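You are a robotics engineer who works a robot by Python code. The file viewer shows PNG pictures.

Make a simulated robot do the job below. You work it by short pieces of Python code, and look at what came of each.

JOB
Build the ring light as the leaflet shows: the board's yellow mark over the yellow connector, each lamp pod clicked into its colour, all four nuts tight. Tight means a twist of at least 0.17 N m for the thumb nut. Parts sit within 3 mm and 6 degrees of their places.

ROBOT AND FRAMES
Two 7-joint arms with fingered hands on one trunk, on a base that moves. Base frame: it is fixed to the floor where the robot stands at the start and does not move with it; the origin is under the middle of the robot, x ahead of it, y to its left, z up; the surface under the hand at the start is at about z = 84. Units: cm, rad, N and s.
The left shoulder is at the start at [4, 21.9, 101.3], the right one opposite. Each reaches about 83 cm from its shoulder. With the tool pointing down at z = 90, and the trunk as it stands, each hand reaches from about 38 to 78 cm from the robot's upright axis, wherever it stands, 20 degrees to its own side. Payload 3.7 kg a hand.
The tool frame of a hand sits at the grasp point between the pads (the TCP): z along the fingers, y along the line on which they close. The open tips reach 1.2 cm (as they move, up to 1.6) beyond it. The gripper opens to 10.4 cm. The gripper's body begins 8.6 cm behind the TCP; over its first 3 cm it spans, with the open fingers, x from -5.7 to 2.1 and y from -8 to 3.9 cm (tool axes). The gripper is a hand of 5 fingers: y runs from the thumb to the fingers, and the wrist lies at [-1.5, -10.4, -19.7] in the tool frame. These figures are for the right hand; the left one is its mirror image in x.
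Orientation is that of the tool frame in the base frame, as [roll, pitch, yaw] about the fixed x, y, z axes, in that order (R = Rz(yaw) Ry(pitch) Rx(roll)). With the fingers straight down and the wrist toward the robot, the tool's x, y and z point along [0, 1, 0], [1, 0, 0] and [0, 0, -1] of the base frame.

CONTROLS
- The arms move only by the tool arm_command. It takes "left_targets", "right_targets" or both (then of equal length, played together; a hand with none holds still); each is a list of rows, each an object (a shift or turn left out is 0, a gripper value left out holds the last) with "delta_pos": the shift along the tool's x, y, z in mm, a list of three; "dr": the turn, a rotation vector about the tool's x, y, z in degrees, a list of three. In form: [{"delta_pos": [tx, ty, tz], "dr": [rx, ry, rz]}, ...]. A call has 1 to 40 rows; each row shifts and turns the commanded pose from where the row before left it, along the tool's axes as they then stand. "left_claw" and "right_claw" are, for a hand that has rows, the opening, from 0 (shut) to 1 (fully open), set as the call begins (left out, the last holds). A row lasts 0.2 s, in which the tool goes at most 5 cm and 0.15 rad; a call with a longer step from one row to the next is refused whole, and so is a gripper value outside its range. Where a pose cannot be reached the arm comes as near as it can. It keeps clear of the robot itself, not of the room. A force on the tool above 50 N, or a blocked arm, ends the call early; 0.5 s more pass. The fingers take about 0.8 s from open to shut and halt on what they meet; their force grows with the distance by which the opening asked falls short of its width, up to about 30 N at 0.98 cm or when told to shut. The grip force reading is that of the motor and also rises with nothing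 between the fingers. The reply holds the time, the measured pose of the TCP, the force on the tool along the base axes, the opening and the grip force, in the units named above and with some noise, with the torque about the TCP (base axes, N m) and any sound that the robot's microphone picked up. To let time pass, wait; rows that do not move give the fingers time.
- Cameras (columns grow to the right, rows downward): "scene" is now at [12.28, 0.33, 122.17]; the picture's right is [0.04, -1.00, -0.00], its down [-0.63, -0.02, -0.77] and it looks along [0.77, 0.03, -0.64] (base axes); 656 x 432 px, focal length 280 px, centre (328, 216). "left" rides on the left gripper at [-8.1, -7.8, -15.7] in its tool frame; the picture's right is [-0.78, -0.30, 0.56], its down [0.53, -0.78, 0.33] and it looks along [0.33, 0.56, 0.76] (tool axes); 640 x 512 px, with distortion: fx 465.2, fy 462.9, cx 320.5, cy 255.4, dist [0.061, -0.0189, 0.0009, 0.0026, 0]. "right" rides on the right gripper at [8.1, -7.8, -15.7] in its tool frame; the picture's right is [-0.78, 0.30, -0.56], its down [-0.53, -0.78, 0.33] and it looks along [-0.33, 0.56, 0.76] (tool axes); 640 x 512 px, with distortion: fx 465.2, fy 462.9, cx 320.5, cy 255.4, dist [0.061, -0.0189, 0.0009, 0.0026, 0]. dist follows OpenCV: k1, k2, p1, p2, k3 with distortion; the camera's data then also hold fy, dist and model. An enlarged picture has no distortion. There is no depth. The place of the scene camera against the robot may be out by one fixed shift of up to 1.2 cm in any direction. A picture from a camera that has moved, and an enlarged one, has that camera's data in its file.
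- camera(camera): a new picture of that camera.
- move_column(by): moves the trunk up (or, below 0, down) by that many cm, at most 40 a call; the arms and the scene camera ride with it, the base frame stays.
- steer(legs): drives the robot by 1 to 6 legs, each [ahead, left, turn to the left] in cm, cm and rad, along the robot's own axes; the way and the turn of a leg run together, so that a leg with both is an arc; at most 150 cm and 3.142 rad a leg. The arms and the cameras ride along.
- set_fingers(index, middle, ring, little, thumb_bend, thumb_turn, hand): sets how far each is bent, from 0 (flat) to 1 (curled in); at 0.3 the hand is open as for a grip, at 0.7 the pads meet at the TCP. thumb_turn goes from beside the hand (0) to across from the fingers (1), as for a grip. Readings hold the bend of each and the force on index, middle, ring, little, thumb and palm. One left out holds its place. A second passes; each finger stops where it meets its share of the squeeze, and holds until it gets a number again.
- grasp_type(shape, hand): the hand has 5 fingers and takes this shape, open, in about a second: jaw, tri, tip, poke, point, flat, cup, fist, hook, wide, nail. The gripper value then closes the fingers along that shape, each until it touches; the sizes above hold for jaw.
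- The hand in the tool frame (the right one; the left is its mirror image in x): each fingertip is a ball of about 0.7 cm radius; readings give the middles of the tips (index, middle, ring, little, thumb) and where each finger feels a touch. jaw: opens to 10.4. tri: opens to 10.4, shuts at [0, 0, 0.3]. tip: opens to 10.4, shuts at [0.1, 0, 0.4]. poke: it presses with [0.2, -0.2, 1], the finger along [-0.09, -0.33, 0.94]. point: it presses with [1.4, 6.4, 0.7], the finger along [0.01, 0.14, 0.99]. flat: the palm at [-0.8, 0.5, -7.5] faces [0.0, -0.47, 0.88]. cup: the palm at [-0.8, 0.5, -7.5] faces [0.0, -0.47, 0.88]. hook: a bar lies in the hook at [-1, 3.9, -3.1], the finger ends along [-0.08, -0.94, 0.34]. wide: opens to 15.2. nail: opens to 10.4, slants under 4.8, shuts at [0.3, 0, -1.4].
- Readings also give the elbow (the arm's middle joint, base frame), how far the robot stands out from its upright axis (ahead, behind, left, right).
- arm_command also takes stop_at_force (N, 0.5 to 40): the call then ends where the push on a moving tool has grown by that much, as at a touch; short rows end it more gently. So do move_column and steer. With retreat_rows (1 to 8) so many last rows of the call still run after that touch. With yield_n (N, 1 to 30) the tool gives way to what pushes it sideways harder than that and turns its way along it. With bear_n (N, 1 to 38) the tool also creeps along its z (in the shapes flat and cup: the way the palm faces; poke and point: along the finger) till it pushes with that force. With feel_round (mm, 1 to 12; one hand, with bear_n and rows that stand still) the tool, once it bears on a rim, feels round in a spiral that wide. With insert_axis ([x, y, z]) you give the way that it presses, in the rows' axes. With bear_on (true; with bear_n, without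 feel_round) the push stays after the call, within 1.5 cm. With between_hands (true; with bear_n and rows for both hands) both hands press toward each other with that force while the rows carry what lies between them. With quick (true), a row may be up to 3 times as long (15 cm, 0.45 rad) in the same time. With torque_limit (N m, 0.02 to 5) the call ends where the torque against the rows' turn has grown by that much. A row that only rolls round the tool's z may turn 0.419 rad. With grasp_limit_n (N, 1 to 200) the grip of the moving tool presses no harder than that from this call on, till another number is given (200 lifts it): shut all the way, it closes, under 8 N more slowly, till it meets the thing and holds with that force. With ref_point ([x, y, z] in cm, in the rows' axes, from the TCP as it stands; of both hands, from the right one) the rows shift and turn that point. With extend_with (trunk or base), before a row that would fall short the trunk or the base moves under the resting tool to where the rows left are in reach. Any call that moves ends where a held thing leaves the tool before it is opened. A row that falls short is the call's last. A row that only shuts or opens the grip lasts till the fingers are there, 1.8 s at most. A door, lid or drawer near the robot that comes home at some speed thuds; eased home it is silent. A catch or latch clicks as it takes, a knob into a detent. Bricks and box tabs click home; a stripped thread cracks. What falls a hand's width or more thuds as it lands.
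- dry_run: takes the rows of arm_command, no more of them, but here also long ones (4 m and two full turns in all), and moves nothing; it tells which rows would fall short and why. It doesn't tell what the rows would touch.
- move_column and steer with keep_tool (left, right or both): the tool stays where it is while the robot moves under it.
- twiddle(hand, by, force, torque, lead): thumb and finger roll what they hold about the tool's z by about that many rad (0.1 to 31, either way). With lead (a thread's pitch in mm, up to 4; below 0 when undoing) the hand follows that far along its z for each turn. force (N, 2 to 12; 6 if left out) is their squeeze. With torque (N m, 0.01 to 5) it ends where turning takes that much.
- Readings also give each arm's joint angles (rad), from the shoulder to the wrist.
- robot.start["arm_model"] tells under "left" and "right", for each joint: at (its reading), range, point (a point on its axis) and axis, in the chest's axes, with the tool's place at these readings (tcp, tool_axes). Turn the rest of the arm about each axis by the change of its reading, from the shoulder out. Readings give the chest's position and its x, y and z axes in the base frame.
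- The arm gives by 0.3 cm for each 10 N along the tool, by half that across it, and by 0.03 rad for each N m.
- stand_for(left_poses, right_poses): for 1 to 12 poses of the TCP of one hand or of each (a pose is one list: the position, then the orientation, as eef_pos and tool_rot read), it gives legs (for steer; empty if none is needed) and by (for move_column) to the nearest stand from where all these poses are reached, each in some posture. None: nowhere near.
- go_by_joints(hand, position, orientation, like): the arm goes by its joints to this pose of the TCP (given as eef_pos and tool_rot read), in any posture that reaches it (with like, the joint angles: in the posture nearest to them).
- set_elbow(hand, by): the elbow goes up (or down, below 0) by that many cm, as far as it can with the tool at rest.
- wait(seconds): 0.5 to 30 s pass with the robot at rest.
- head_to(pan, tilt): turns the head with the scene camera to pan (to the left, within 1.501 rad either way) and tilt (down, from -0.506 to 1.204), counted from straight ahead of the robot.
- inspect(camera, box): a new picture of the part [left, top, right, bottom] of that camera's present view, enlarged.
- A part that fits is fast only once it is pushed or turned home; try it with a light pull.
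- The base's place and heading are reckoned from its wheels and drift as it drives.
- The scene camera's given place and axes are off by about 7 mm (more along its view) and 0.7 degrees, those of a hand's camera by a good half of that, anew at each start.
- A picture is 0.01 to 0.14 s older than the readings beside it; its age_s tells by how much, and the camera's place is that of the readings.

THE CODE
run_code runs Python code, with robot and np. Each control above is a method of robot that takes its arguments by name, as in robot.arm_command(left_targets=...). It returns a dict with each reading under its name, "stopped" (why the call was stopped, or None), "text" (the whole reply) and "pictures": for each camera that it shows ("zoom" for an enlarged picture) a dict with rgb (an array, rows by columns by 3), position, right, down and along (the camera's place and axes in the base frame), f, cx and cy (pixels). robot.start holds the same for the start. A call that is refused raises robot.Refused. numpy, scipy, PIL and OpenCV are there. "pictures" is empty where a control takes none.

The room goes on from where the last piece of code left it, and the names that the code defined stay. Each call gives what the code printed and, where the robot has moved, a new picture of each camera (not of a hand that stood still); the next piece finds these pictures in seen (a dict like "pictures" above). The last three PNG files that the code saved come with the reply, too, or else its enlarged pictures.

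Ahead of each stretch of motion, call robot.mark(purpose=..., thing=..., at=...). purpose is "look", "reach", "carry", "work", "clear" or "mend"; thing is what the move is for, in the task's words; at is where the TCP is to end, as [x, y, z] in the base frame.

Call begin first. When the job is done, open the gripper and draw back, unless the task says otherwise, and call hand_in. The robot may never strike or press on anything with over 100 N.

Request:
begin()

```text
The code runs in /workdir/runs/start0.
time: 0.0
left_eef_pos: [50.18, 18.37, 103.88]
left_tool_rot: [-3.14, 0.0, 1.571]
left_wrist_force: [0.2, 0.4, 0.9]
left_ft_torque: [0.02, 0.0, -0.03]
left_finger_gap: 10.36
left_grip_force: 0.1
left_shape: jaw
left_bend: [0.3, 0.3, 0.3, 0.3, 0.3, 0.97]
left_finger forces: [0.0, 0.0, 0.0, 0.1, 0.0, 0.1]
left_fingertips: [[-0.61, 5.78, 0.29], [1.1, 5.89, 0.4], [2.73, 5.9, -0.02], [4.32, 5.74, -1.88], [0.01, -5.85, 0.2]]
left_joint angles: [1.569, 0.595, -0.766, 1.756, 1.077, -2.011, 0.831]
left_elbow: [31.18, 38.5, 102.7]
right_eef_pos: [41.66, -28.65, 113.91]
right_tool_rot: [-3.141, -0.001, 1.571]
right_wrist_force: [0.7, 0.6, 0.0]
right_ft_torque: [0.0, -0.04, -0.02]
right_finger_gap: 10.39
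right_grip_force: 0.1
right_shape: jaw
right_bend: [0.3, 0.3, 0.3, 0.3, 0.3, 0.97]
right_finger forces: [0.0, 0.0, 0.0, 0.0, 0.0, 0.0]
right_fingertips: [[0.61, 5.76, 0.29], [-1.12, 5.87, 0.39], [-2.79, 5.95, 0.04], [-4.29, 5.79, -1.88], [0.06, -5.89, 0.16]]
right_joint angles: [2.026, 0.93, -0.988, 1.71, -1.632, 2.011, -2.409]
right_elbow: [21.86, -46.38, 111.21]
trunk travel left (down, up): [-25.0, 22.1]
robot x, y, heading: [0.15, -0.02, 0.002]
stands out: [57.8, 41.9, 46.4, 54.1]
chest position: [0.15, -0.12, 101.2]
chest axes: [[1.0, 0.0, -0.0015], [0.0, 1.0, 0.0005], [0.0015, -0.0005, 1.0]]
head pan, tilt: [0.038, 0.686]
at 0 s; pictures: scene, right, left
```

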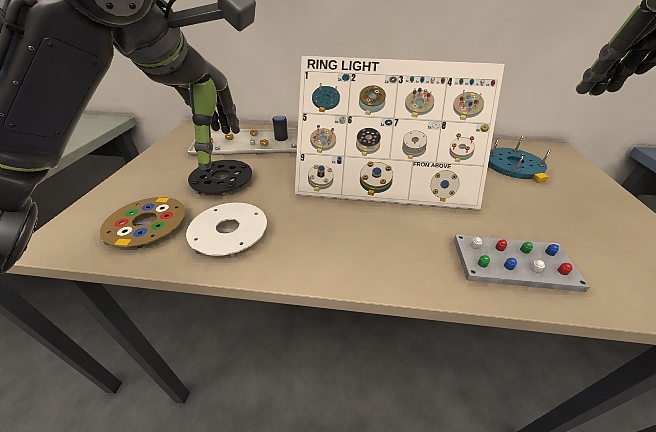

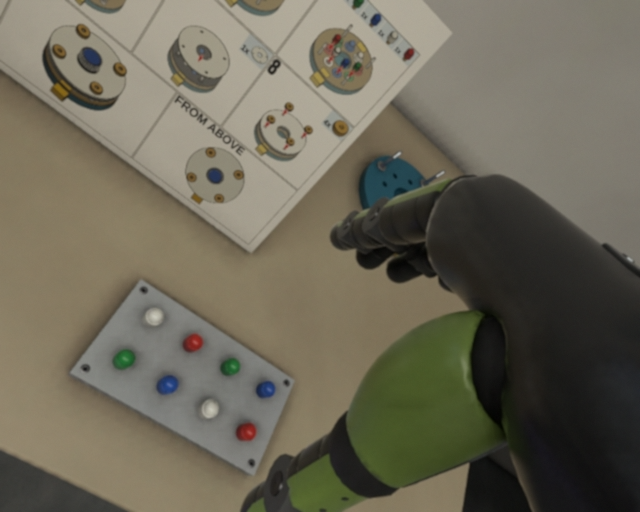

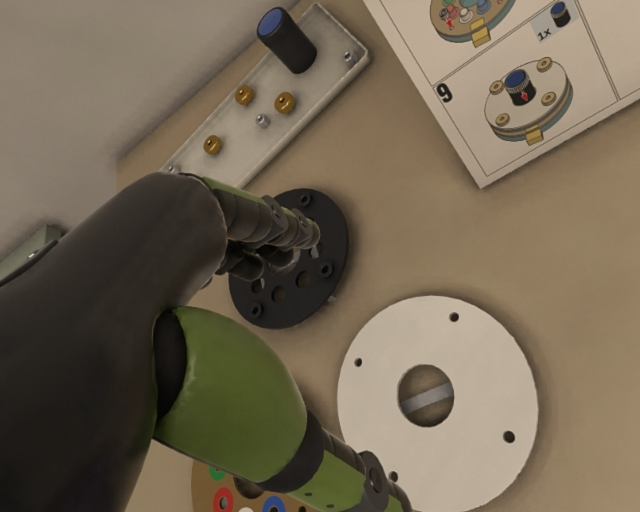

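```python
from PIL import Image
import cv2, json
def sv(p,name):
    Image.fromarray(p['rgb']).save(name)
r=robot.inspect(camera='scene',box=[292,50,402,130]); sv(r['pictures']['zoom'],'a.png')
r=robot.inspect(camera='scene',box=[395,55,505,135]); sv(r['pictures']['zoom'],'b.png')
r=robot.inspect(camera='scene',box=[290,110,400,200]); sv(r['pictures']['zoom'],'c.png')
print({k:(v if k!='rgb' else v.shape) for k,v in r['pictures']['zoom'].items()})
print(robot.start.keys())
print(robot.start['arm_model'])
```

```text
{'position': array([ 12.28,   0.33, 122.17]), 'right': array([ 3.860e-02, -9.993e-01, -6.000e-04]), 'down': array([-0.6346, -0.0241, -0.7724]), 'along': array([ 0.7719,  0.0302, -0.6351]), 'f': 1346.1, 'cx': 246.4, 'cy': 508.8, 'age_s': 0.052, 'rgb': (432, 656, 3)}
dict_keys(['stopped', 'text', 'time', 'left_eef_pos', 'left_tool_rot', 'left_wrist_force', 'left_ft_torque', 'left_finger_gap', 'left_grip_force', 'left_shape', 'left_bend', 'left_finger forces', 'left_fingertips', 'left_joint angles', 'left_elbow', 'right_eef_pos', 'right_tool_rot', 'right_wrist_force', 'right_ft_torque', 'right_finger_gap', 'right_grip_force', 'right_shape', 'right_bend', 'right_finger forces', 'right_fingertips', 'right_joint angles', 'right_elbow', 'trunk travel left (down, up)', 'robot x, y, heading', 'stands out', 'chest position', 'chest axes', 'head pan, tilt', 'pictures', 'arm_model'])
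{'left': {'at': [1.56888, 0.59568, -0.7662, 1.7565, 1.07757, -2.01097, 0.83025], 'range': [[-1.15192, 2.96706], [-0.40143, 2.56563], [-2.56563, 2.56563], [0.03491, 2.51327], [-2.86234, 2.86234], [-2.00713, 2.00713], [-3.00197, 3.00197]], 'point': [[3.85, 15.11, 0.06], [3.85, 21.97, 0.05], [11.73, 27.31, 0.05], [30.89, 38.62, 1.47], [34.81, 33.26, 8.37], [39.39, 19.97, 22.48], [42.71, 19.97, 18.09]], 'axis': [[0.0, -1.0, 0.0005], [0.0005, 0.0005, 1.0], [-0.8277, -0.5611, 0.0007], [0.404, -0.5968, -0.6933], [-0.23, 0.6673, -0.7084], [-0.5885, -0.6751, -0.4448], [-0.6032, 0.0003, 0.7976]], 'slides': [False, False, False, False, False, False, False], 'tcp': [49.87, 18.46, 2.77], 'tool_axes': [[-0.0003, 1.0, -0.0006], [1.0, 0.0003, 0.0018], [0.0018, -0.0006, -1.0]]}, 'right': {'at': [2.02703, 0.93113, -0.98803, 1.7106, -1.63136, 2.01062, -2.40908], 'range': [[-1.15192, 2.96706], [-0.40143, 2.56563], [-2.56563, 2.56563], [0.03491, 2.51327], [-2.86234, 2.86234], [-2.00713, 2.00713], [-3.00197, 3.00197]], 'point': [[3.85, -15.01, 0.07], [3.85, -21.86, 0.08], [8.95, -29.5, 2.59], [21.55, -46.31, 10.04], [25.33, -42.08, 17.76], [30.9, -30.02, 32.59], [34.22, -30.03, 28.21]], 'axis': [[0.0, -1.0, 0.0005], [0.4419, -0.0005, -0.8971], [0.5355, -0.8022, 0.2642], [-0.7651, -0.3283, 0.554], [0.2796, 0.6057, 0.745], [-0.5327, 0.7434, -0.4045], [0.6037, -0.0011, -0.7972]], 'slides': [False, False, False, False, False, False, False], 'tcp': [41.39, -28.55, 12.89], 'tool_axes': [[0.0006, 1.0, -0.001], [1.0, -0.0006, 0.0024], [0.0024, -0.001, -1.0]]}}
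at 0 s; pictures: a.png, b.png, c.png
```

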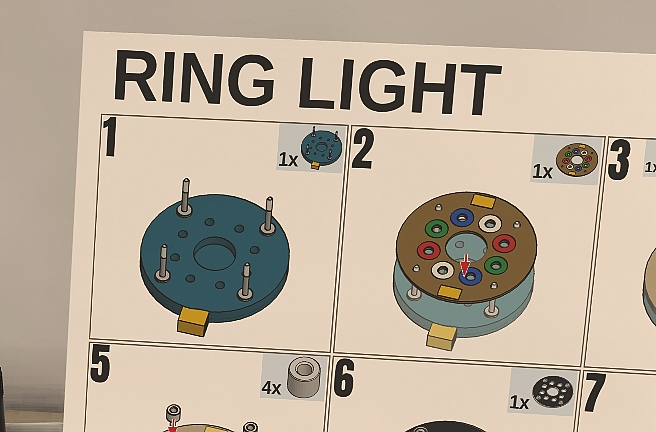

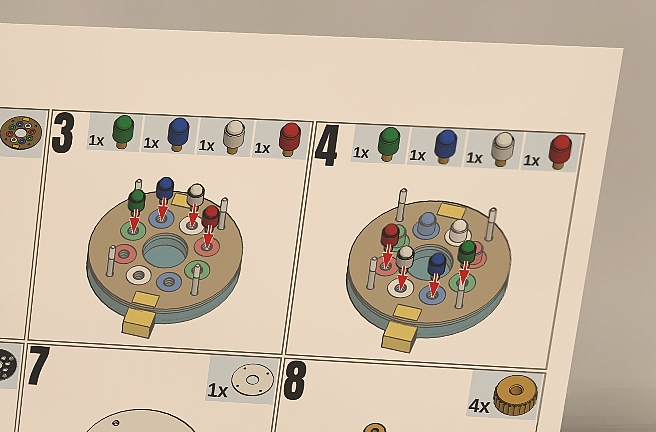

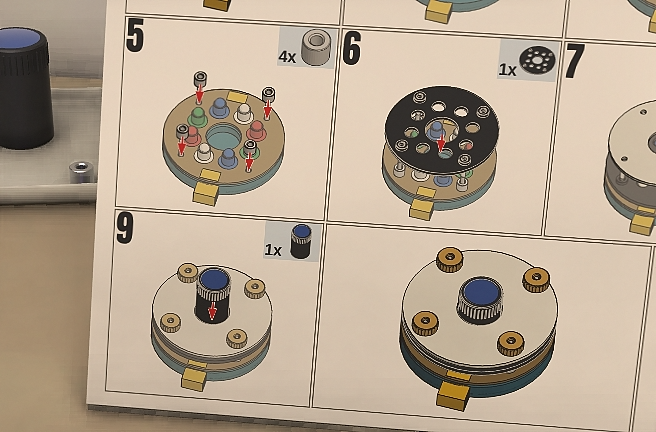

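```python
def zoom(cam,box,name=None):
    r=robot.inspect(camera=cam,box=[int(b) for b in box]); p=r['pictures']['zoom']
    if name: sv(p,name)
    return p
z1=zoom('scene',[385,115,500,210],'a.png')
z2=zoom('scene',[90,185,200,260],'b.png')
z3=zoom('scene',[470,125,570,190],'c.png')
```

```text
at 0 s; pictures: a.png, b.png, c.png
```

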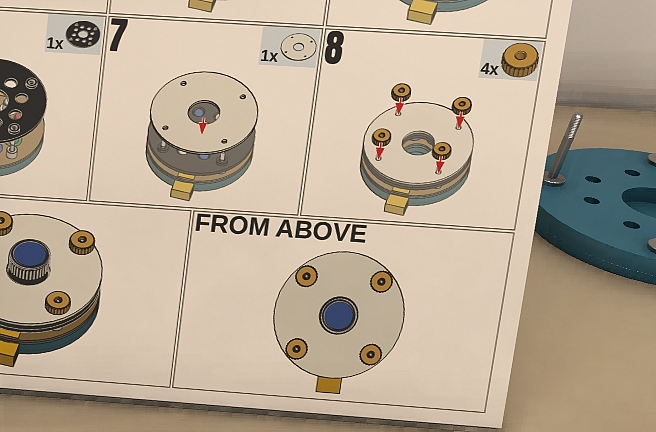

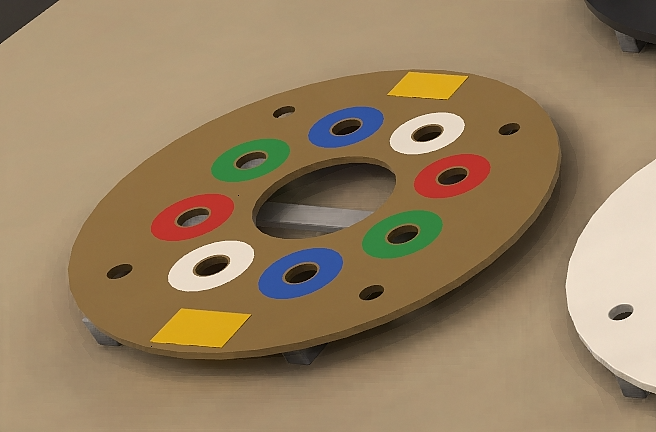

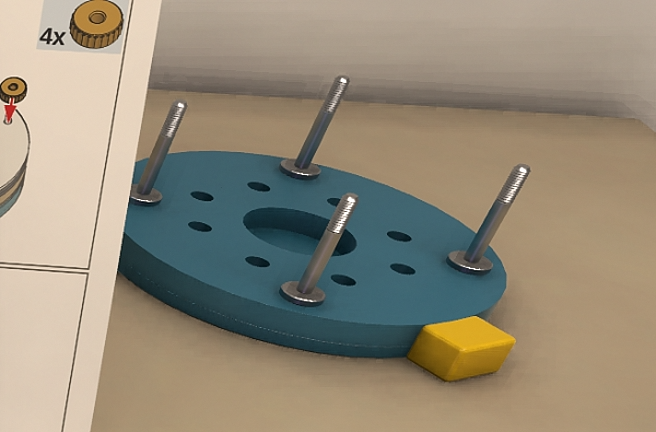

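```python
z4=zoom('scene',[180,105,305,200],'a.png')
z5=zoom('scene',[170,190,280,265],'b.png')
z6=zoom('scene',[450,215,595,305],'c.png')
```

```text
at 0 s; pictures: a.png, b.png, c.png
```

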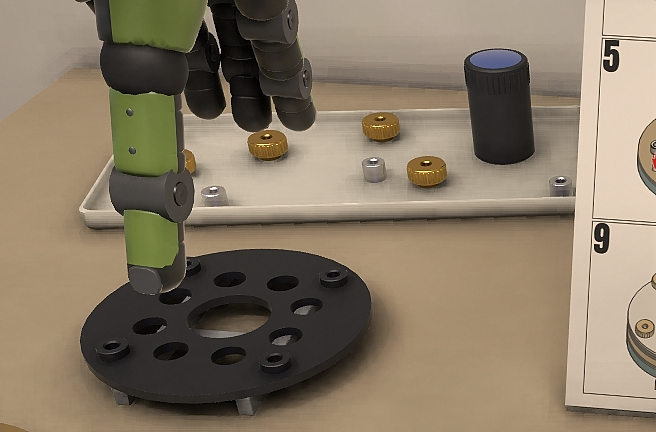

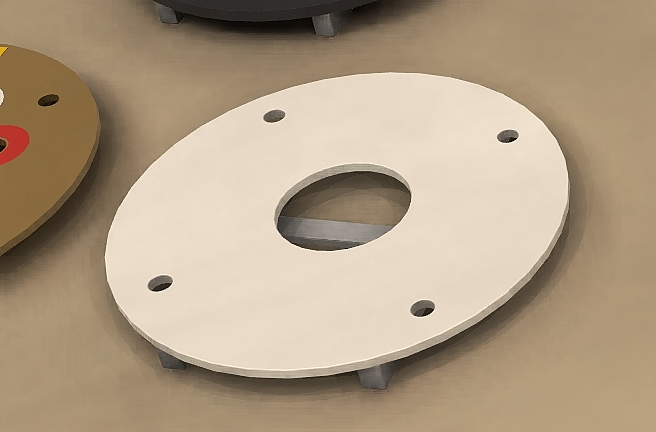

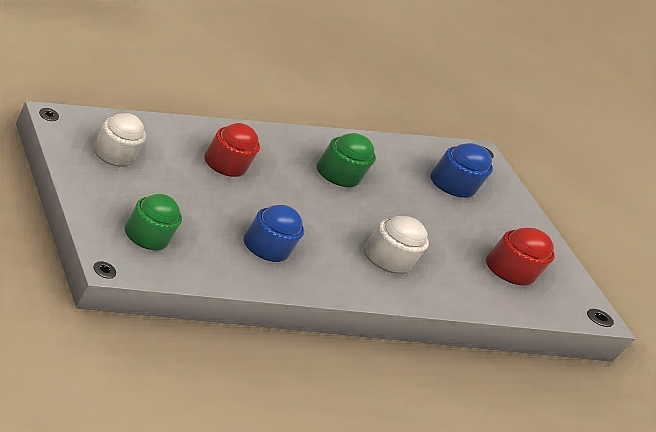

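```python
from scipy.spatial.transform import Rotation as Ro
from scipy.optimize import least_squares
np.set_printoptions(precision=2,suppress=True,linewidth=160)
S0=robot.start['pictures']
for k,p in S0.items(): print(k,{a:(b if a!='rgb' else b.shape) for a,b in p.items()})
def ray(p,uv):
    u,v=uv
    fx=p['f']; fy=p.get('fy',fx)
    x=(u-p['cx'])/fx; y=(v-p['cy'])/fy
    if p.get('dist') is not None:
        K=np.array([[fx,0,p['cx']],[0,fy,p['cy']],[0,0,1.]])
        x,y=cv2.undistortPoints(np.array([[[u,v]]],float),K,np.array(p['dist'],float))[0,0]
    d=np.array(p['along'])+x*np.array(p['right'])+y*np.array(p['down'])
    return np.array(p['position'],float),d/np.linalg.norm(d)
def onz(p,uv,z):
    o,d=ray(p,uv); return o+d*(z-o[2])/d[2]
def proj(p,X):
    X=np.atleast_2d(np.array(X,float))-np.array(p['position'])
    c=np.stack([X@np.array(p['right']),X@np.array(p['down']),X@np.array(p['along'])],1)
    x=c[:,0]/c[:,2]; y=c[:,1]/c[:,2]
    if p.get('dist') is not None:
        k1,k2,p1,p2,k3=p['dist']; r2=x*x+y*y; s=1+k1*r2+k2*r2**2+k3*r2**3
        x,y=x*s+2*p1*x*y+p2*(r2+2*x*x), y*s+p1*(r2+2*y*y)+2*p2*x*y
    return np.stack([p['cx']+p['f']*x,p['cy']+p.get('fy',p['f'])*y],1)
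def tri(obs):
    A=np.zeros((3,3));b=np.zeros(3);R=[]
    for p,uv in obs:
        o,d=ray(p,uv);M=np.eye(3)-np.outer(d,d);A+=M;b+=M@o;R.append((o,M))
    X=np.linalg.solve(A,b)
    return X,[round(float(np.linalg.norm(M@(X-o))),2) for o,M in R]
sc,L0,R0=S0['scene'],S0['left'],S0['right']
print('rack screws')
for a,b in [((49,114),(143.5,290)),((105,270),(86,368)),((600,318),(251,463))]:
    print(tri([(z6,a),(R0,b)]))
print('white holes')
for a,b in [((274,116),(358.5,362)),((508,135),(454,317)),((422,308),(509,437)),((160,283),(393,476))]:
    print(tri([(z5,a),(L0,b)]))
print('knob',tri([(z4,(496,60)),(L0,(271,23))]))
print('nuts',tri([(z4,(380,121)),(L0,(245,93))]),tri([(z4,(426,165)),(L0,(285,101))]),tri([(z4,(266,139)),(L0,(212,143))]))
print('table edge',[onz(sc,u,84) for u in [(20,268),(328,302),(640,333),(190,120),(570,142)]])
print('leaflet',tri([(sc,(481,210)),(R0,(250,252))]),tri([(sc,(504,65)),(R0,(452,33))]),tri([(sc,(295,195)),(L0,(481,188))]))
print('board',[onz(z2,u,85.3) for u in [(119,271),(371,292),(510,129),(284,112)]])
print('base',[onz(z3,u,85.6) for u in [(302,291),(470,259),(300,166),(143,194)]])
```

```text
scene {'position': array([ 12.28,   0.33, 122.17]), 'right': array([ 0.04, -1.  , -0.  ]), 'down': array([-0.63, -0.02, -0.77]), 'along': array([ 0.77,  0.03, -0.64]), 'f': 280.4, 'cx': 328.0, 'cy': 216.0, 'age_s': 0.052, 'rgb': (432, 656, 3)}
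right {'position': array([ 34.05, -20.51, 129.55]), 'right': array([ 0.3 , -0.78,  0.56]), 'down': array([-0.78, -0.53, -0.33]), 'along': array([ 0.56, -0.33, -0.76]), 'f': 465.2, 'cx': 320.5, 'cy': 255.4, 'fy': 462.9, 'dist': array([ 0.06, -0.02,  0.  ,  0.  ,  0.  ]), 'model': 'radial', 'age_s': 0.034, 'rgb': (512, 640, 3)}
left {'position': array([ 42.47,  10.24, 119.56]), 'right': array([-0.3 , -0.78, -0.56]), 'down': array([-0.78,  0.53, -0.33]), 'along': array([ 0.55,  0.33, -0.76]), 'f': 465.2, 'cx': 320.5, 'cy': 255.4, 'fy': 462.9, 'dist': array([ 0.06, -0.02,  0.  ,  0.  ,  0.  ]), 'model': 'radial', 'age_s': 0.033, 'rgb': (512, 640, 3)}
rack screws
(array([ 51.63, -23.78,  84.98]), [0.44, 0.44])
(array([ 43.25, -23.18,  85.  ]), [0.49, 0.49])
(array([ 42.06, -40.72,  84.61]), [0.61, 0.61])
white holes
(array([55.22, 24.43, 87.66]), [0.04, 0.04])
(array([54.79, 16.28, 87.39]), [0.11, 0.11])
(array([46.52, 16.92, 87.3 ]), [0.06, 0.06])
(array([47.11, 25.14, 87.49]), [0.02, 0.02])
knob (array([90.81, 17.49, 92.94]), [0.33, 0.33])
nuts (array([90.06, 25.05, 89.3 ]), [0.11, 0.11]) (array([84.79, 21.06, 88.76]), [0.15, 0.15]) (array([86.74, 31.27, 89.44]), [0.03, 0.03])
table edge [array([42.31, 55.47, 84.  ]), array([37.55,  1.33, 84.  ]), array([ 34.19, -43.17,  84.  ]), array([112.27,  54.98,  84.  ]), array([ 98.27, -72.68,  84.  ])]
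leaflet (array([ 62.45, -31.96,  83.51]), [0.24, 0.24]) (array([ 79.03, -33.85, 109.35]), [0.09, 0.09]) (array([63.75,  9.87, 85.68]), [0.09, 0.09])
board [array([50.59, 44.34, 85.3 ]), array([49.91, 35.33, 85.3 ]), array([58.77, 34.75, 85.3 ]), array([59.48, 43.79, 85.3 ])]
base [array([ 77.66, -45.64,  85.6 ]), array([ 80.51, -53.63,  85.6 ]), array([ 88.7 , -50.74,  85.6 ]), array([ 85.76, -42.77,  85.6 ])]
at 0 s; pictures: none, as the robot has not moved
```

```python
def Rt(r,h): return Ro.from_euler('xyz',r[h+'_tool_rot']).as_matrix()
def Pt(r,h): return np.array(r[h+'_eef_pos'],float)
def tipsW(r,h): return Pt(r,h)+np.array(r[h+'_fingertips'])@Rt(r,h).T
st=robot.start
def over(p,pts,name,rad=0.7,scale=1):
    im=np.ascontiguousarray(p['rgb'].copy())
    if scale!=1: im=cv2.resize(im,None,fx=scale,fy=scale,interpolation=cv2.INTER_CUBIC)
    for X in np.atleast_2d(pts):
        u=proj(p,X)[0]; d=np.linalg.norm(X-p['position'])
        c=((u+0.0)*scale)
        cv2.circle(im,(int(c[0]*16),int(c[1]*16)),int(16*scale*p['f']*rad/d),(255,0,255),1,cv2.LINE_AA,4)
    Image.fromarray(im).save(name)
za=zoom('scene',[175,100,265,175]); over(za,tipsW(st,'left'),'a.png')
zb=zoom('scene',[560,30,656,105]); over(zb,tipsW(st,'right'),'b.png')
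zc=zoom('right',[320,130,480,300]); over(zc,tipsW(st,'right'),'c.png')
print({a:(b if a!='rgb' else b.shape) for a,b in zc.items()})
print(st['left_eef_pos'],st['left_tool_rot'])
```

```text
{'position': array([ 34.05, -20.51, 129.55]), 'right': array([ 0.3 , -0.78,  0.56]), 'down': array([-0.78, -0.53, -0.33]), 'along': array([ 0.56, -0.33, -0.76]), 'f': 1397.8, 'cx': 83.4, 'cy': 377.3, 'age_s': 0.034, 'rgb': (512, 640, 3)}
[50.18, 18.37, 103.88] [-3.14, 0.0, 1.571]
at 0 s; pictures: a.png, b.png, c.png
```

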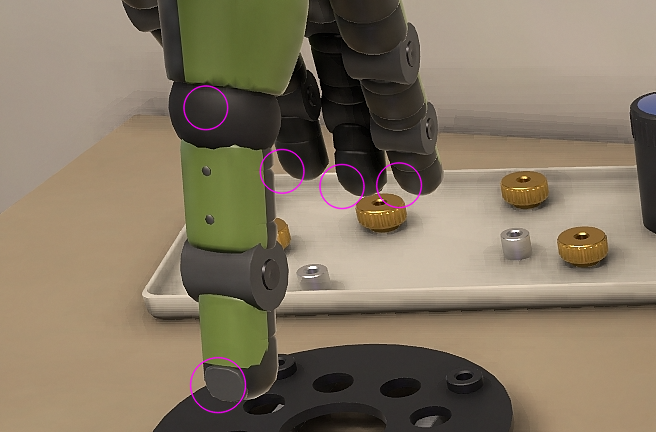

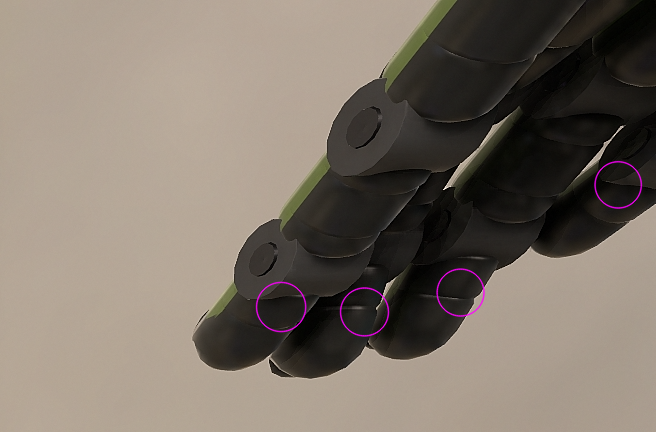

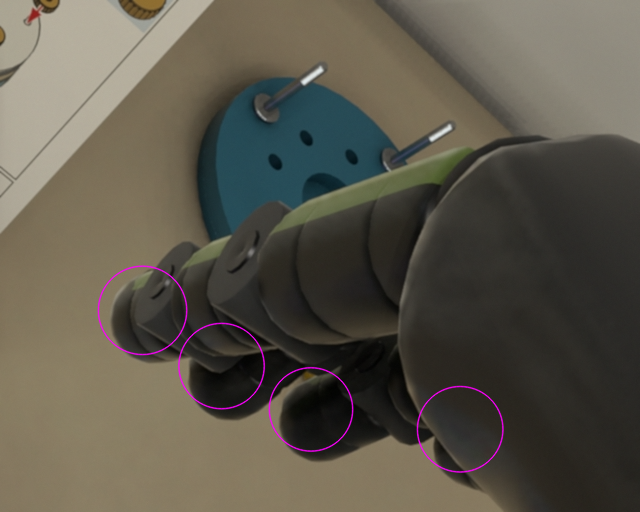

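```python
zl1=zoom('left',[150,0,380,184],'a.png')
zl2=zoom('left',[320,285,560,512],'b.png')
zr1=zoom('right',[60,270,310,480],'c.png')
```

```text
at 0 s; pictures: a.png, b.png, c.png
```

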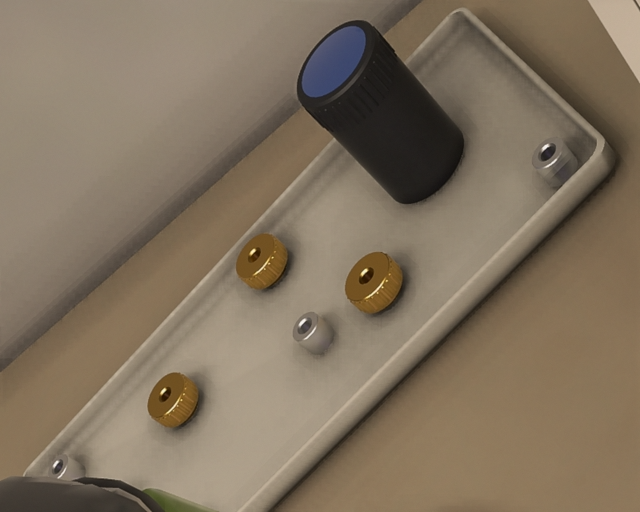

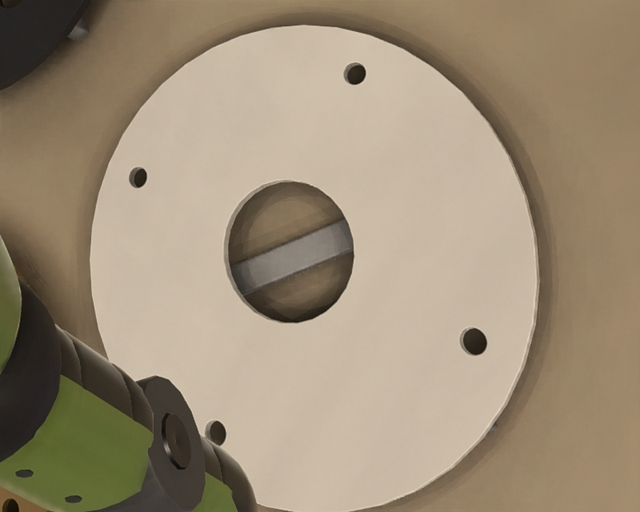

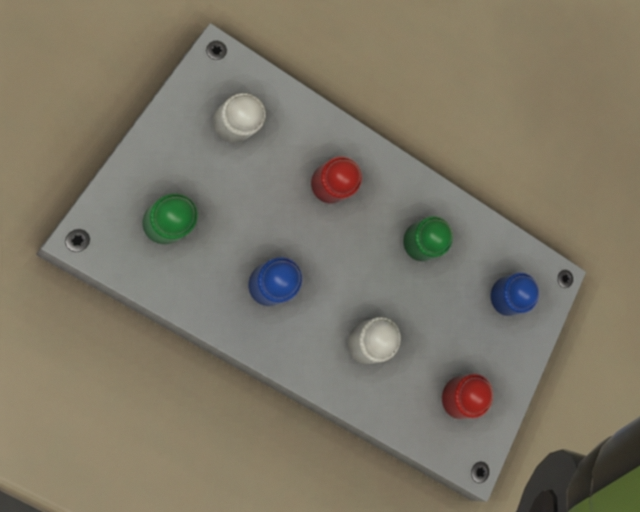

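```python
CAL={'scene':np.zeros(6),'left':np.zeros(6),'right':np.zeros(6)}
def cor(p,c):
    if isinstance(c,str): c=CAL[c]
    M=np.stack([p['right'],p['down'],p['along']],1)
    U,_,Vt=np.linalg.svd(M); M=U@Vt
    q=dict(p); q['position']=np.array(p['position'])+M@c[:3]
    M2=M@Ro.from_rotvec(c[3:]).as_matrix()
    q['right'],q['down'],q['along']=M2[:,0],M2[:,1],M2[:,2]
    return q
def sq(cx,cy,a,R,z,k): return np.array([cx+R*np.cos(a+k*np.pi/2),cy+R*np.sin(a+k*np.pi/2),z])
def solve(init,fn):
    keys=list(init); sizes=[np.size(init[k]) for k in keys]
    x0=np.concatenate([np.ravel(np.array(init[k],float)) for k in keys])
    def un(x):
        o={};i=0
        for k,s in zip(keys,sizes): o[k]=x[i:i+s] if np.ndim(init[k]) else x[i]; i+=s
        return o
    s=least_squares(lambda x:np.concatenate([np.ravel(a) for a in fn(un(x))]),x0,x_scale='jac')
    try: sd=un(np.sqrt(np.diag(np.linalg.inv(s.jac.T@s.jac))))
    except Exception: sd=None
    return un(s.x),sd,s
def res(p,c,X,uv,sig):
    q=cor(p,c); d=np.linalg.norm(np.array(X)-q['position'])
    return (proj(q,X)[0]-np.array(uv))*d/q['f']/sig
tl,tr=tipsW(st,'left'),tipsW(st,'right')
def fn(P):
    s,l,r=P['s'],P['l'],P['r']; o=[]
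    o+= [s[:3]/0.9,s[3:]/0.009,l[:3]/0.3,l[3:]/0.005,r[:3]/0.3,r[3:]/0.005]
    for X,u in zip([tl[0],tl[1],tl[2],tl[4]],[(418,171),(361,172),(303,155),(243,373)]): o.append(res(za,s,X,u,0.2))
    for X,u in zip(tr[:4],[(228,343),(310,350),(408,333),(568,230)]): o.append(res(zb,s,X,u,0.25))
    for X,u in zip(tr[:3],[(152,320),(232,377),(322,417)]): o.append(res(zc,r,X,u,0.2))
    for i,(a,b) in enumerate([((49,114),(216.5,49.5)),((105,270),(77.5,240)),((600,318),(480,471.5))]):
        X=np.r_[P['rk'][2*i:2*i+2],P['zr']]; o+=[res(z6,s,X,a,.04),res(zr1,r,X,b,.04)]
    for k,(a,b) in enumerate([((508,135.5),(354.5,73.5)),((274,116),(138,177)),((160,283),(215.5,433)),((422,308.5),(473.5,341))]):
        X=sq(*P['w'][:3],P['Rb'],P['w'][3],k); o+=[res(z5,s,X,a,.04),res(zl2,l,X,b,.04)]
    for k,a in enumerate([(510,129),(284,112),(119,271),(371,292.5)]):
        o.append(res(z2,s,sq(*P['b'][:3],P['Rb'],P['w'][3],k),a,.06))
    for k,(a,t) in enumerate([((470,259),(523,167)),((300,166),(343,78)),((143,194),(180,103)),((302,291),(351,196))]):
        o.append(res(z3,s,sq(*P['B'][:3],P['Rb'],P['B'][3],k),a,.1)); o.append(res(z3,s,sq(*P['B'][:3],P['Rb'],P['B'][4],k),t,.1))
    for k,a,t in [(2,(267,107),(323,67)),(1,(394,161),(451,126))]:
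        o.append(res(zc,r,sq(*P['B'][:3],P['Rb'],P['B'][3],k),a,.15)); o.append(res(zc,r,sq(*P['B'][:3],P['Rb'],P['B'][4],k),t,.1))
    for i,(a,b) in enumerate([((380,117),(254,254)),((426,163),(366.5,274)),((266,136),(164.5,394))]):
        X=np.r_[P['n'][2*i:2*i+2],P['zn']]; o+=[res(z4,s,X,a,.08),res(zl1,l,X,b,.08)]
    for i,(a,b) in enumerate([((373,161),(304,325)),((560,180),(547,151))]):
        X=np.r_[P['sp'][2*i:2*i+2],P['zs']]; o+=[res(z4,s,X,a,.08),res(zl1,l,X,b,.08)]
    o+=[res(z4,s,P['k'],(496,59),.1),res(zl1,l,P['k'],(333,61),.1)]
    o+=[res(sc,s,P['l1'],(504.5,65),.2),res(R0,r,P['l1'],(452,33),.2)]
    o+=[[(P['zr']-85.2)/0.6]]
    return o
init=dict(s=np.zeros(6),l=np.zeros(6),r=np.zeros(6),rk=[51,-23,43,-23,42,-40],zr=85.,w=[51,21,-0.8,86],Rb=6.,b=[54,39,-.8],B=[83,-48,-1.1,85.6,89.5],n=[95,25,90,21,92,31],zn=86.,sp=[90,24,88,14],zs=85.5,k=[92,17,90],l1=[79,-34,109])
P,sd,s_=solve(init,fn)
np.set_printoptions(precision=3)
for k in P: print(k,np.round(P[k],3),np.round(sd[k],3))
print(s_.cost,len(s_.fun)); print(np.round(s_.fun,1))
```

```text
s [-0.18   0.141 -1.175 -0.006  0.005 -0.015] [0.188 0.131 0.1   0.003 0.003 0.002]
l [-0.146 -0.104 -0.094  0.001 -0.003  0.002] [0.183 0.183 0.208 0.004 0.004 0.003]
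r [-0.108 -0.113 -0.098  0.001 -0.002 -0.001] [0.137 0.13  0.157 0.003 0.003 0.003]
rk [ 51.108 -23.78   42.732 -23.201  41.519 -40.507] [0.202 0.131 0.167 0.133 0.171 0.209]
zr 85.603 0.219
w [51.528 21.488 -0.856 85.829] [0.307 0.192 0.004 0.3  ]
Rb 6.177 0.051
b [52.483 38.661 -0.843] [0.328 0.337 0.005]
B [ 83.473 -49.019  -1.997  85.99   90.129] [0.598 0.389 0.006 0.37  0.336]
n [96.246 27.39  89.315 22.593 92.588 34.284] [1.118 0.409 0.996 0.329 1.058 0.507]
zn 86.184 0.54
sp [90.071 26.377 88.207 13.593] [0.936 0.366 0.904 0.201]
zs 85.803 0.499
k [94.926 18.51  91.076] [1.352 0.323 0.595]
l1 [ 76.737 -32.885 110.426] [0.721 0.35  0.24 ]
8.720480730450157 129
[-0.2  0.2 -1.3 -0.6  0.5 -1.7 -0.5 -0.3 -0.3  0.2 -0.6  0.3 -0.4 -0.4 -0.3  0.3 -0.4 -0.1 -0.2  0.3 -0.1  0.2 -0.2  0.4 -0.1 -0.8  1.  -0.2  0.8 -0.3  0.
 -0.3 -1.1  0.  -0.  -0.1 -0.2 -0.2 -0.3  0.1  0.   0.3  0.1 -0.2  0.   0.1  0.  -0.1 -0.1 -0.3  0.   0.3 -0.4  0.4  0.3 -0.2  0.  -0.1 -0.1 -0.  -0.   0.2
 -0.2  0.   0.3 -0.3  0.   0.1 -0.3 -0.1  0.1 -0.4  0.1  0.2  0.1  0.2 -0.   0.4 -0.4  0.1  0.3  0.2 -0.   0.1 -0.3 -0.8  0.4 -0.2  0.6 -0.1 -0.1  0.3 -0.2
  0.4  0.2 -0.3 -0.6  0.2  0.1 -0.5 -0.1  0.5 -0.2 -0.3  0.1 -0.5  0.2  0.3  0.   0.  -0.1  0.  -0.1  0.1  0.  -0.1  0.3 -0.2 -0.1  0.3 -0.1  0.1  0.1 -0.1
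 -0.3 -0.4  0.   0.5  0.7]
at 0 s; pictures: none, as the robot has not moved
```

```python
CAL={'scene':P['s'].copy(),'left':P['l'].copy(),'right':P['r'].copy()}
AM=st['arm_model']
def fk(h,q,full=False):
    m=AM[h]; R=np.eye(3); t=np.zeros(3); pts=[];axs=[]
    for i in range(7):
        a=np.array(m['axis'][i]); a/=np.linalg.norm(a); p=np.array(m['point'][i])
        pts.append(R@p+t); axs.append(R@a)
        Ri=Ro.from_rotvec(a*(q[i]-m['at'][i])).as_matrix()
        t=t+R@(p-Ri@p); R=R@Ri
    X=R@np.array(m['tcp'])+t; T=R@np.array(m['tool_axes']).T
    return (X,T,np.array(pts),np.array(axs)) if full else (X,T)
def ik(h,X,T,q0=None,n=60):
    rg=np.array(AM[h]['range']); q=np.array(AM[h]['at'] if q0 is None else q0,float); mid=rg.mean(1); half=(rg[:,1]-rg[:,0])/2
    for it in range(n):
        x,t,pts,ax=fk(h,q,True)
        e=np.r_[(X-x)/20,Ro.from_matrix(T@t.T).as_rotvec()]
        J=np.r_[np.cross(ax,x-pts).T/20,ax.T]
        w=np.ones(7)
        for _ in range(2):
            Jw=J*w; Ji=Jw.T@np.linalg.inv(Jw@Jw.T+1e-3*np.eye(6))
            g=-0.15*((q-mid)/half)**5*(it<n-10)
            dq=w*(Ji@e+(np.eye(7)-Ji@Jw)@g)
            bad=((q+dq<rg[:,0])|(q+dq>rg[:,1]))
            if not bad.any(): break
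            w=np.where(bad,0.05,w)
        dq*=min(1,0.4/max(1e-9,np.abs(dq).max())); q=np.clip(q+dq,rg[:,0],rg[:,1])
    x,t,pts,ax=fk(h,q,True)
    return q,np.linalg.norm(X-x)+20*np.linalg.norm(Ro.from_matrix(T@t.T).as_rotvec()),np.min(half-np.abs(q-mid)),pts
def Rd(a,tilt=0):
    # fingers down, tool y (thumb->fingers) pointing at heading a (deg)
    a=np.radians(a); y=np.array([np.cos(a),np.sin(a),0]); z=np.array([0,0,-1.]); x=np.cross(y,z)
    return np.stack([x,y,z],1)@Ro.from_rotvec([np.radians(-tilt),0,0]).as_matrix()
def eul(T): return [float(v) for v in Ro.from_matrix(T).as_euler('xyz')]
print(Rd(0),eul(Rd(0)))
def pose(X,T): return [float(v) for v in X]+eul(T)
print(robot.stand_for(right_poses=[pose([83.5,-49,85.5],Rd(0))])['text'])
print(robot.stand_for(right_poses=[pose([83.5,-49,85.5],Rd(-30))])['text'])
print(robot.stand_for(left_poses=[pose([96,27,85.5],Rd(0))])['text'])
print(robot.stand_for(left_poses=[pose([96,27,85.5],Rd(0)),pose([50,0,90],Rd(-60))])['text'])
print('black',[onz(cor(z4,'scene'),u,86.2) for u in [(333,274),(192,263),(113,346),(275,359)]])
print('table',[onz(cor(sc,'scene'),u,84.2) for u in [(20,268),(328,302),(640,333),(190,120),(570,142)]])
print('leaf',[onz(cor(sc,'scene'),u,84.2) for u in [(295,195),(481,210)]])
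print('legs',[onz(cor(sc,'scene'),u,0) for u in [(180,402),(113,391)]])
```

```text
[[ 0.  1.  0.]
 [ 1.  0.  0.]
 [ 0.  0. -1.]] [3.141592653589793, 0.0, 1.5707963267948966]
legs: [[22.5, -15.0, 0.0]]
by: 0.0
legs: [[22.5, -15.0, 0.0]]
by: 0.0
legs: [[30.0, 0.0, 0.0], [0.0, 0.0, -0.262]]
by: 10.0
legs: [[30.0, 15.0, 0.0], [0.0, 0.0, -0.262]]
by: 10.0
black [array([74.437, 24.635, 86.2  ]), array([75.119, 32.999, 86.2  ]), array([66.267, 33.936, 86.2  ]), array([65.615, 25.198, 86.2  ])]
table [array([40.371, 54.456, 84.2  ]), array([36.537,  1.053, 84.2  ]), array([ 33.83 , -44.603,  84.2  ]), array([108.5  ,  53.905,  84.2  ]), array([100.018, -74.716,  84.2  ])]
leaf [array([64.933, 10.116, 84.2  ]), array([ 61.88 , -32.092,  84.2  ])]
legs [array([45.398, 56.351,  0.   ]), array([47.769, 83.782,  0.   ])]
at 0 s; pictures: scene
```

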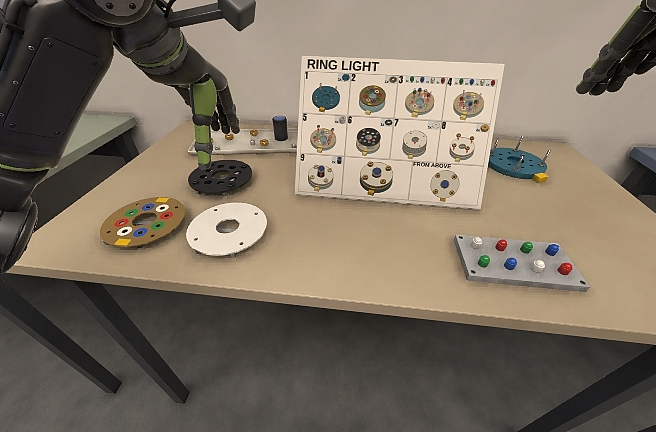

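```python
robot.mark(purpose='look',thing='room between the robot and the table',at=[41.7,-28.7,113.9])
r=robot.head_to(pan=0.0,tilt=1.2)
print(r['text'])
print({k:{a:(b if a!='rgb' else b.shape) for a,b in p.items()} for k,p in r['pictures'].items()})
```

```text
time: 1.3
left_eef_pos: [50.19, 18.35, 103.87]
left_tool_rot: [-3.14, -0.002, 1.571]
left_wrist_force: [0.6, -0.8, 0.0]
left_ft_torque: [0.01, -0.04, 0.02]
left_finger_gap: 10.36
left_grip_force: 0.0
left_shape: jaw
left_bend: [0.3, 0.3, 0.3, 0.3, 0.3, 0.97]
left_finger forces: [0.1, 0.0, 0.0, 0.0, 0.0, 0.0]
left_fingertips: [[-0.61, 5.78, 0.29], [1.1, 5.89, 0.4], [2.73, 5.9, -0.02], [4.32, 5.74, -1.88], [0.01, -5.85, 0.2]]
left_joint angles: [1.569, 0.595, -0.766, 1.756, 1.077, -2.011, 0.829]
left_elbow: [31.03, 38.47, 102.57]
right_eef_pos: [41.68, -28.61, 113.9]
right_tool_rot: [-3.14, -0.001, 1.571]
right_wrist_force: [0.2, -0.6, 0.8]
right_ft_torque: [-0.01, -0.02, -0.03]
right_finger_gap: 10.39
right_grip_force: 0.0
right_shape: jaw
right_bend: [0.3, 0.3, 0.3, 0.3, 0.3, 0.97]
right_finger forces: [0.0, 0.0, 0.0, 0.0, 0.0, 0.1]
right_fingertips: [[0.61, 5.76, 0.29], [-1.12, 5.87, 0.39], [-2.79, 5.95, 0.04], [-4.29, 5.79, -1.88], [0.06, -5.89, 0.16]]
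right_joint angles: [2.026, 0.93, -0.988, 1.71, -1.632, 2.011, -2.409]
right_elbow: [21.81, -46.2, 111.42]
trunk travel left (down, up): [-25.0, 22.1]
robot x, y, heading: [0.15, -0.02, 0.002]
stands out: [57.8, 41.9, 46.3, 54.1]
chest position: [0.15, -0.12, 101.2]
chest axes: [[1.0, 0.0, -0.0014], [0.0, 1.0, 0.0005], [0.0014, -0.0005, 1.0]]
head pan, tilt: [0.0, 1.197]
{}
at 1 s; pictures: scene
```

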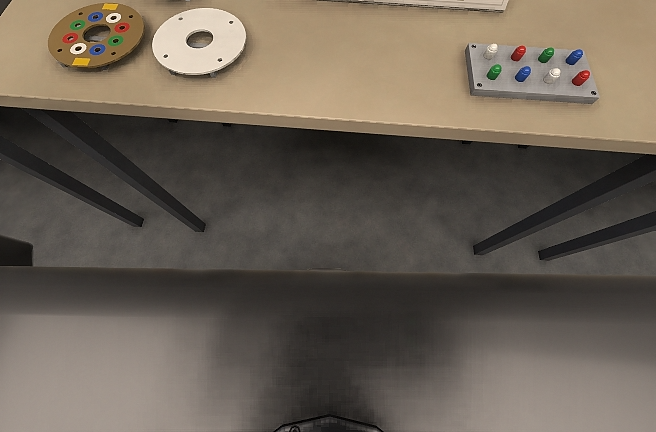

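```python
sc2=seen['scene']; print({a:(b if a!='rgb' else b.shape) for a,b in sc2.items()})
zoom('scene',[270,240,380,300],'a.png')
for x in [90,96,102,110,120]:
    r=robot.stand_for(left_poses=[pose([x,27,85.5],Rd(0))]); print(x,r['text'].replace('\n',' '))
c2=cor(sc2,'scene')
print('edge',[onz(c2,u,84.2) for u in [(0,95),(328,118),(655,141)]])
print('legs',[onz(c2,u,0) for u in [(203,230),(140,223),(476,252),(541,258)]])
print('tip',[onz(c2,(325,268),z) for z in (0,20,40,108,112)])
for dz in (0,10,20):
  print('trunk',dz)
  for (dx,dy) in [(76,22),(74,22),(72,22),(70,22),(40,0),(34,0),(30,0),(34,-8),(28,-8)]:
    row=[]
    for a in (45,20,0,-20,-45,-70,-90,-120):
        q,e,m,pts=ik('left',np.array([dx,dy,86-101.2-dz]),Rd(a))
        row.append('%5.2f'%m if e<0.15 else '  -- ')
    print((dx,dy),' '.join(row))
```

```text
{'position': array([  8.52,  -0.06, 117.88]), 'right': array([-0.   , -1.   , -0.001]), 'down': array([-0.932,  0.001, -0.363]), 'along': array([ 0.363,  0.   , -0.932]), 'f': 280.4, 'cx': 328.0, 'cy': 216.0, 'age_s': 0.056, 'rgb': (432, 656, 3)}
90 legs: [[22.5, 0.0, 0.0], [0.0, 0.0, -0.262]] by: 0.0
96 legs: [[30.0, 0.0, 0.0], [0.0, 0.0, -0.262]] by: 10.0
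102 legs: [[30.0, 0.0, 0.0], [0.0, 0.0, -0.524]] by: 10.0
110 legs: [[37.5, 15.0, 0.0], [0.0, 0.0, -0.524]] by: 20.0
120 legs: None by: None
edge [array([40.761, 51.591, 84.2  ]), array([37.337,  0.151, 84.2  ]), array([ 34.062, -48.851,  84.2  ])]
legs [array([46.01, 54.94,  0.  ]), array([48.863, 83.533,  0.   ]), array([ 37.775, -65.036,   0.   ]), array([ 35.526, -92.83 ,   0.   ])]
tip [array([29.904,  0.544,  0.   ]), array([26.214,  0.472, 20.   ]), array([22.524,  0.401, 40.   ]), array([  9.977,   0.158, 108.   ]), array([  9.239,   0.144, 112.   ])]
trunk 0
(76, 22)   --    --    --    --    --    --    --    -- 
(74, 22)   --   0.48  0.50  0.10   --    --    --    -- 
(72, 22)  0.45  0.67  0.75  0.60   --    --    --    -- 
(70, 22)  0.46  0.62  0.74  0.79  0.36   --    --    -- 
(40, 0)  0.38  0.43  0.38  0.34  0.38  0.51  0.65  0.53
(34, 0)  0.35  0.32  0.22  0.16  0.18  0.29  0.42  0.59
(30, 0)  0.25  0.23  0.12  0.06  0.06  0.15  0.27  0.49
(34, -8)  0.14  0.27  0.40  0.37  0.36  0.44  0.56  0.64
(28, -8)  0.07  0.19  0.30  0.24  0.20  0.26  0.36  0.57
trunk 10
(76, 22)   --    --    --    --    --    --    --    -- 
(74, 22)   --   0.46  0.49   --    --    --    --    -- 
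(72, 22)  0.43  0.69  0.74  0.59   --    --    --    -- 
(70, 22)  0.58  0.75  0.83  0.81  0.34   --    --    -- 
(40, 0)  0.31  0.33  0.38  0.35  0.39  0.51  0.65  0.61
(34, 0)  0.18  0.31  0.22  0.17  0.19  0.29  0.42  0.64
(30, 0)  0.04  0.24  0.13  0.06  0.07  0.16  0.28  0.49
(34, -8)  0.11  0.24  0.36  0.38  0.36  0.44  0.56  0.66
(28, -8)  0.02  0.13  0.25  0.25  0.21  0.26  0.37  0.58
trunk 20
(76, 22)   --    --    --    --    --    --    --    -- 
(74, 22)   --    --    --    --    --    --    --    -- 
(72, 22)   --   0.50  0.52  0.19   --    --    --    -- 
(70, 22)  0.47  0.69  0.75  0.61   --    --    --    -- 
(40, 0)  0.17  0.18  0.34  0.47  0.51  0.63  0.77  0.68
(34, 0)  0.12  0.12  0.20  0.30  0.32  0.42  0.54  0.73
(30, 0)  0.08  0.08  0.11  0.21  0.21  0.30  0.41  0.61
(34, -8)  0.11  0.15  0.21  0.40  0.48  0.56  0.68  0.64
(28, -8)  0.06  0.08  0.11  0.25  0.34  0.39  0.49  0.68
at 1 s; pictures: scene, a.png
```

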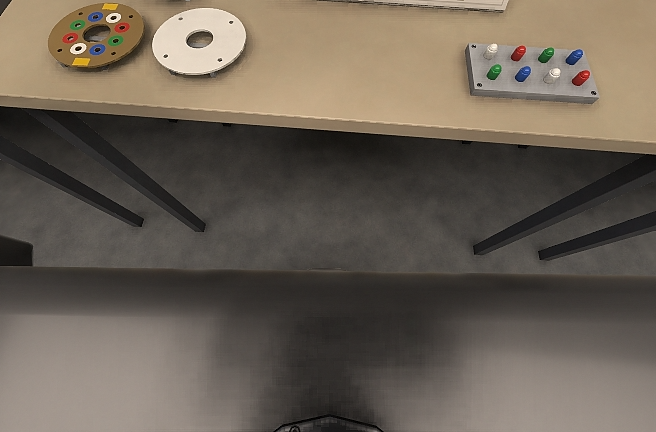

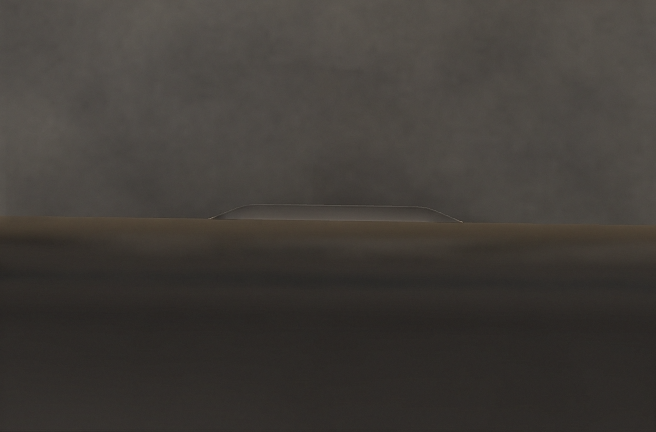

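```python
for X,a in [([-40,27,100],0),([-20,-10,100],0),([20,150,100],90),([114,27,85.5],0),([117,27,85.5],0),([110,0,85.5],0),([110,-20,85.5],0),([120,27,110],0),([130,27,110],0),([104,27,75],0),([96,27,65],0),([96,27,55],0)]:
    r=robot.stand_for(left_poses=[pose(X,Rd(a))]); print(X,r['text'].replace('\n',' '))
```

```text
[-40, 27, 100] legs: [[-7.5, 0.0, 0.0]] by: 10.0
[-20, -10, 100] legs: [] by: 20.0
[20, 150, 100] legs: [[0.0, 75.0, 0.0]] by: 0.0
[114, 27, 85.5] legs: [[37.5, 15.0, 0.0], [0.0, 0.0, -0.524]] by: 20.0
[117, 27, 85.5] legs: [[37.5, 15.0, 0.0], [0.0, 0.0, -0.524]] by: 20.0
[110, 0, 85.5] legs: [[30.0, 0.0, 0.0], [0.0, 0.0, -1.047]] by: 20.0
[110, -20, 85.5] legs: [[37.5, -30.0, 0.0], [0.0, 0.0, -0.262]] by: 20.0
[120, 27, 110] legs: None by: None
[130, 27, 110] legs: None by: None
[104, 27, 75] legs: [[37.5, 15.0, 0.0], [0.0, 0.0, -0.524]] by: 20.0
[96, 27, 65] legs: [[30.0, 7.5, 0.0], [0.0, 0.0, -0.524]] by: 10.0
[96, 27, 55] legs: [[15.0, 15.0, 0.0], [0.0, 0.0, -1.047]] by: -20.0
at 1 s; pictures: scene
```

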